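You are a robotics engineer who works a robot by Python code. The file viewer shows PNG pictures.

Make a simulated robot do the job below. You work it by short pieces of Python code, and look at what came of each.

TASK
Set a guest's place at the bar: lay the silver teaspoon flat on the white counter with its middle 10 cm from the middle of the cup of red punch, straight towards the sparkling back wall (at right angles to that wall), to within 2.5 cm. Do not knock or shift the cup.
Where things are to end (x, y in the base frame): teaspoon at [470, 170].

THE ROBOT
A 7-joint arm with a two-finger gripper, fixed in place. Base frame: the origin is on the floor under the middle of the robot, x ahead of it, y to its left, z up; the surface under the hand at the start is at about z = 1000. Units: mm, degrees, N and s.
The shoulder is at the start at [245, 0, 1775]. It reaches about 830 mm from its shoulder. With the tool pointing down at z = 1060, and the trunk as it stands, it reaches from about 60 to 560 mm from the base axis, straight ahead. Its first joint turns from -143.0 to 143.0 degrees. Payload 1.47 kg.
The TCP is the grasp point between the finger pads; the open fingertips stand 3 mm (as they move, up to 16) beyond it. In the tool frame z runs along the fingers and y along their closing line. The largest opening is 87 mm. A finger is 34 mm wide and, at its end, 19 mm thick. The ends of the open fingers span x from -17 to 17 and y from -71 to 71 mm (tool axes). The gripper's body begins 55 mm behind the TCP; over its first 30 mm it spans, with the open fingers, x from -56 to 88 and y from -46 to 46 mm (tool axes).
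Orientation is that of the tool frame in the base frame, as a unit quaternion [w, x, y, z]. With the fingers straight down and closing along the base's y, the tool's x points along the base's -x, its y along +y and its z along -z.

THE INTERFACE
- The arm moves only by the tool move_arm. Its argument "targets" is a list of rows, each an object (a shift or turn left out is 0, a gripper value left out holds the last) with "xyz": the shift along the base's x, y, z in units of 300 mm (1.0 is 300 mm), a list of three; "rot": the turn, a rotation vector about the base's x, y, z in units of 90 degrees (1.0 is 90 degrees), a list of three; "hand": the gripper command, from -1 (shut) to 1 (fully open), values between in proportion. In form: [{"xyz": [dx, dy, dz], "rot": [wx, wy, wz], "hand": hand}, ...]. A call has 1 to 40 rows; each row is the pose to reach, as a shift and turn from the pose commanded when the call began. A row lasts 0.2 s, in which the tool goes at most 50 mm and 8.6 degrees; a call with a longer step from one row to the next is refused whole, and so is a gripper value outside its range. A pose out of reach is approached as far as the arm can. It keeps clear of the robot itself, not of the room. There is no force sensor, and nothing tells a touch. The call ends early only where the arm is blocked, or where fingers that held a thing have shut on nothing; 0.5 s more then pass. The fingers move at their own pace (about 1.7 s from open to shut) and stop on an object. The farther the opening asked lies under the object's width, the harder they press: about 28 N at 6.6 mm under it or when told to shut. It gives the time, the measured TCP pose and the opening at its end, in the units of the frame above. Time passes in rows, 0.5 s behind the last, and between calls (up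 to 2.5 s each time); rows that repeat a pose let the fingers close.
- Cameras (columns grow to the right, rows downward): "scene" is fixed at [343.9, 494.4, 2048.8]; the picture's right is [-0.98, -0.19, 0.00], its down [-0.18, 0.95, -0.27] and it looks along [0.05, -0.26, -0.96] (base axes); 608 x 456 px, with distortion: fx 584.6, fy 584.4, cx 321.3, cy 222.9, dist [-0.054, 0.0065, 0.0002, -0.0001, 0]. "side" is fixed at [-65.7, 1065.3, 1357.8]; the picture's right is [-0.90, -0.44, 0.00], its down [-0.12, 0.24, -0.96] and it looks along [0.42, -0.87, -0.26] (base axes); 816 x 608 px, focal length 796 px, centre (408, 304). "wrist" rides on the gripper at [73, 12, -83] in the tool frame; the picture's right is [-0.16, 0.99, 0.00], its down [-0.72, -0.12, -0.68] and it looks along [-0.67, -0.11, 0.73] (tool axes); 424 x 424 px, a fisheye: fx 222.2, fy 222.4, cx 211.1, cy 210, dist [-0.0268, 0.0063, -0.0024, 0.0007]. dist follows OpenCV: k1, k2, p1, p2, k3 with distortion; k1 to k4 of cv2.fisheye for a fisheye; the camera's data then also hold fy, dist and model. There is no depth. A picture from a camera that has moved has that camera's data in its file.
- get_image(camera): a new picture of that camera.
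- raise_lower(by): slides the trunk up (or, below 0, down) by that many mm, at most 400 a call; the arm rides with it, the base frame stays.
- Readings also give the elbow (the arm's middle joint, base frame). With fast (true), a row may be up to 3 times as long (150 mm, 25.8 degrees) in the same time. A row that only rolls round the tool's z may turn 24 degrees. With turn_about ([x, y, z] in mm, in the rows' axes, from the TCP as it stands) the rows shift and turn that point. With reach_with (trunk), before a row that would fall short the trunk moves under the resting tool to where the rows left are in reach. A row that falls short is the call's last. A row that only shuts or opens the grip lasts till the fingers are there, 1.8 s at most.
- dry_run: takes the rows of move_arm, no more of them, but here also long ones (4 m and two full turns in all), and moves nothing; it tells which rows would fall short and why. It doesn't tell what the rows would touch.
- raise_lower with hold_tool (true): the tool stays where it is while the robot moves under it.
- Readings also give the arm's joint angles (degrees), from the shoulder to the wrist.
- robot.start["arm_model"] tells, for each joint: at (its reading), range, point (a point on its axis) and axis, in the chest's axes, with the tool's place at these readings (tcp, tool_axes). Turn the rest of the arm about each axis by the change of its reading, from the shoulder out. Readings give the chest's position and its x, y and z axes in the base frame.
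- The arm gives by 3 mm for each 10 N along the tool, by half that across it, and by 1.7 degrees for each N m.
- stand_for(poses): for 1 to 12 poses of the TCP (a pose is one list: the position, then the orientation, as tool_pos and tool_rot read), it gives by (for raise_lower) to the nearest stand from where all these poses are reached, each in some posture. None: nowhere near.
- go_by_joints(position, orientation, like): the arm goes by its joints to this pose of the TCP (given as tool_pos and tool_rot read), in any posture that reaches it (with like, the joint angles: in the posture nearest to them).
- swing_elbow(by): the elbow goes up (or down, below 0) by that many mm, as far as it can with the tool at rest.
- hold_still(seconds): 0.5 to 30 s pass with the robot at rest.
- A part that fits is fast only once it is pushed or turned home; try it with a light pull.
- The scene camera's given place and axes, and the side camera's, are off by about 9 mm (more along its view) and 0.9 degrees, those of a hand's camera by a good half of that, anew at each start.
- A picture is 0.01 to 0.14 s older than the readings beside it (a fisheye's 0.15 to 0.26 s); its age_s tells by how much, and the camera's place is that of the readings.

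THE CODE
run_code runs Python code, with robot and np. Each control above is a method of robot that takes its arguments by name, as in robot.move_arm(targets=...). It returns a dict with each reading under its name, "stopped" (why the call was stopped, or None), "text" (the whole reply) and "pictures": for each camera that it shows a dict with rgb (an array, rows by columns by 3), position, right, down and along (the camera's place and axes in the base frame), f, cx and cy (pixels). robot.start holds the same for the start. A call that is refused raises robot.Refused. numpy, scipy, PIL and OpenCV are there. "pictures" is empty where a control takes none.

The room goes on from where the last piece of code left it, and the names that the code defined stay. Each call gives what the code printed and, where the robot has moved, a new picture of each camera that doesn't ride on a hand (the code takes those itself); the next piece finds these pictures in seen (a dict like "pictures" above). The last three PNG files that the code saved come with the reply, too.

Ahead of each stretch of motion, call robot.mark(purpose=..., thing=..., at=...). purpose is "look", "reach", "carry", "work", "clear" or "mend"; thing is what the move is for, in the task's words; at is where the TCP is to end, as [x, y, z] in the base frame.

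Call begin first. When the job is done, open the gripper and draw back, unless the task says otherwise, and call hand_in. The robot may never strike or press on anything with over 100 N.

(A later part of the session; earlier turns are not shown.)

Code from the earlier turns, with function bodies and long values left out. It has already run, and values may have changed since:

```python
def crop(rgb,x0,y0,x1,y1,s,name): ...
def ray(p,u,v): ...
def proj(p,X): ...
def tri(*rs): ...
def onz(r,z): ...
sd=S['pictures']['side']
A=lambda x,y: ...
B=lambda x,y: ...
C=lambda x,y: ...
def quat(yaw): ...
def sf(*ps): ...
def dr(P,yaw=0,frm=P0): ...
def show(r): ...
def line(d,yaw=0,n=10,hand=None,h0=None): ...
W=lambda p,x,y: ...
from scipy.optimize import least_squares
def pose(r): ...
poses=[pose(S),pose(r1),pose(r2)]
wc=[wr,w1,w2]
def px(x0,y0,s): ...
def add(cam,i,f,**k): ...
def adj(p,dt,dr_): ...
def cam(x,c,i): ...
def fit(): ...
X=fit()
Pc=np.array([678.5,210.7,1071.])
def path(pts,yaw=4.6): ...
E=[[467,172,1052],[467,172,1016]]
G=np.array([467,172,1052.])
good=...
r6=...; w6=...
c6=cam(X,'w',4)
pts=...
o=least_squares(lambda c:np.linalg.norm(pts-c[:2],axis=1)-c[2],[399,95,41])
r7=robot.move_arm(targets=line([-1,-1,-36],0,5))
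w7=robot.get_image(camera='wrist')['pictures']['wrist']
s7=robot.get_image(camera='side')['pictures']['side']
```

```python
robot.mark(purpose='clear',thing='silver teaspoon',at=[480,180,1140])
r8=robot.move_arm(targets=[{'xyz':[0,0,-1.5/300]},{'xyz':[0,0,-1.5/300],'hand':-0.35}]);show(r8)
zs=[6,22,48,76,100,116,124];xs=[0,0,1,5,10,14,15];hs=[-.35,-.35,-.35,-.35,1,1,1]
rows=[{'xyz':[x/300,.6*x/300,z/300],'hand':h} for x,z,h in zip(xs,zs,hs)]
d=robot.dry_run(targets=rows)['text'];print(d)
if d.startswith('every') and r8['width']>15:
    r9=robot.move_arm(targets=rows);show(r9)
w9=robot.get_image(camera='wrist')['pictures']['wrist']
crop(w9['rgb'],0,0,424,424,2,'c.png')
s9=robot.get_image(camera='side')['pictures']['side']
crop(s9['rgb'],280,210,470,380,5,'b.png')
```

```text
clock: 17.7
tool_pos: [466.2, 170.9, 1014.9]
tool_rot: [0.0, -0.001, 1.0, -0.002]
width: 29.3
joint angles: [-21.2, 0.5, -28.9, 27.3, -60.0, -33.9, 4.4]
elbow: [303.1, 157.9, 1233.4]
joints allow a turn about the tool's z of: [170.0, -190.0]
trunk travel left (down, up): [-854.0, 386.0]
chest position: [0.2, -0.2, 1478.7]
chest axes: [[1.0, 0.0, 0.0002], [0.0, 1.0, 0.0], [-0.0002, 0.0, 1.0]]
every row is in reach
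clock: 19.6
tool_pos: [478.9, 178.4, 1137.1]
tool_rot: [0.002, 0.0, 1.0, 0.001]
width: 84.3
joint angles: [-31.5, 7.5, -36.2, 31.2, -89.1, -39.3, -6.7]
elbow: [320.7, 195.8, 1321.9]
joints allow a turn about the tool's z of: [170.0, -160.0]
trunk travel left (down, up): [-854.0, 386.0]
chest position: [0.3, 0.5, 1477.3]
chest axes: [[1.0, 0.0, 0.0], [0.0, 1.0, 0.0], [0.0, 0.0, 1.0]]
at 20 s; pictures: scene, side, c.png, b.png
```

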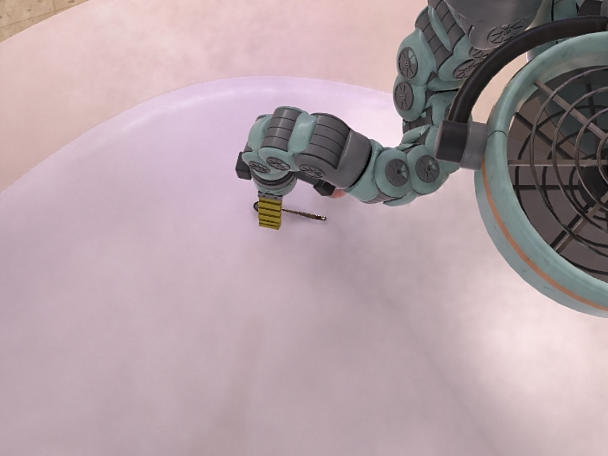

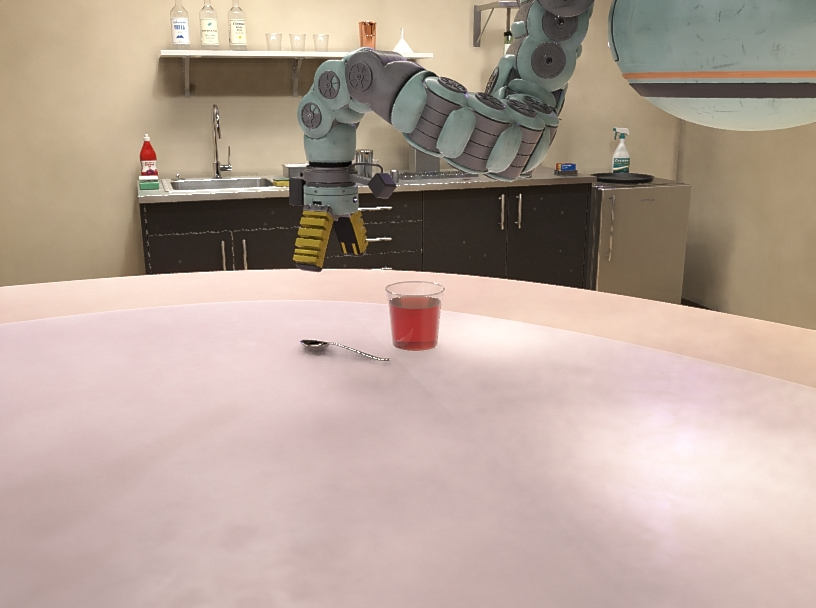

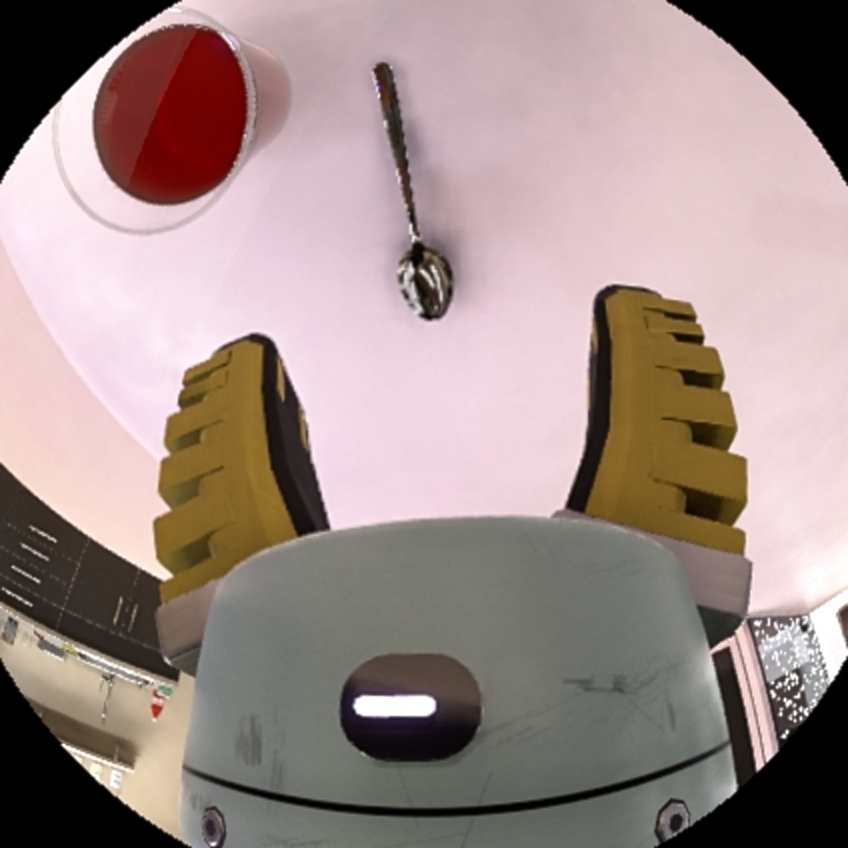

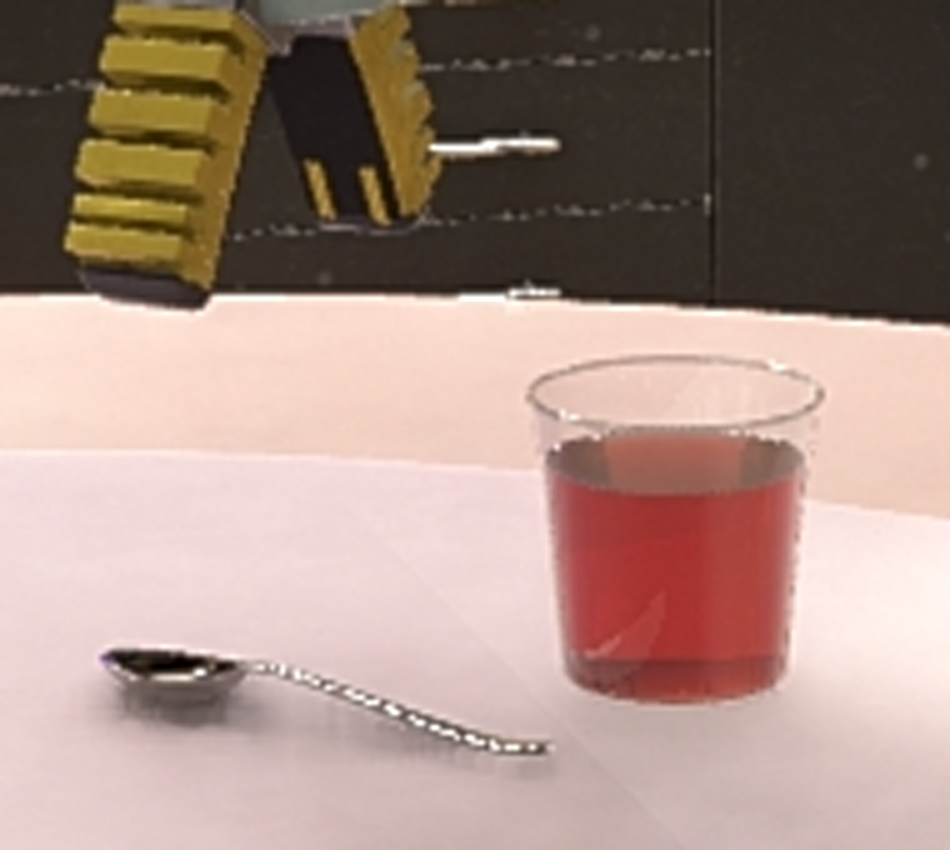

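```python
poses.append(pose(r9));wc.append(w9)
c9=cam(X,'w',len(wc)-1);cs=cam(X,'sd',0);f=px(280,210,5)
e=tri(W(c9,381,62),ray(cs,*f(553,747)));t=tri(W(c9,431,320),ray(cs,*f(99,657)));print(e,t)
m=(e[0]+t[0])/2;print('middle',m,'to target',np.linalg.norm(m[:2]-[470,170]),'to cup',np.linalg.norm(m[:2]-[399,95]))
def red(p):
    a=np.array(p['rgb'])[280:352,386:450].astype(float);k=a[...,0]>1.8*a[...,1];v,u=np.nonzero(k);return u.mean().round(2),v.mean().round(2),k.sum()
print(red(sd),red(s9))
```

```text
(array([ 400.9,  168.5, 1002.5]), [0.4, 0.4]) (array([ 542.3,  172. , 1008.6]), [0.2, 0.2])
middle [ 471.6   170.25 1005.55] to target 1.619413474070131 to cup 104.56252913926669
(np.float64(28.62), np.float64(46.98), np.int64(1641)) (np.float64(28.62), np.float64(46.94), np.int64(1635))
at 20 s; pictures: none, as the robot has not moved
```

Request:
hand_in()

```text
Handed in.
```

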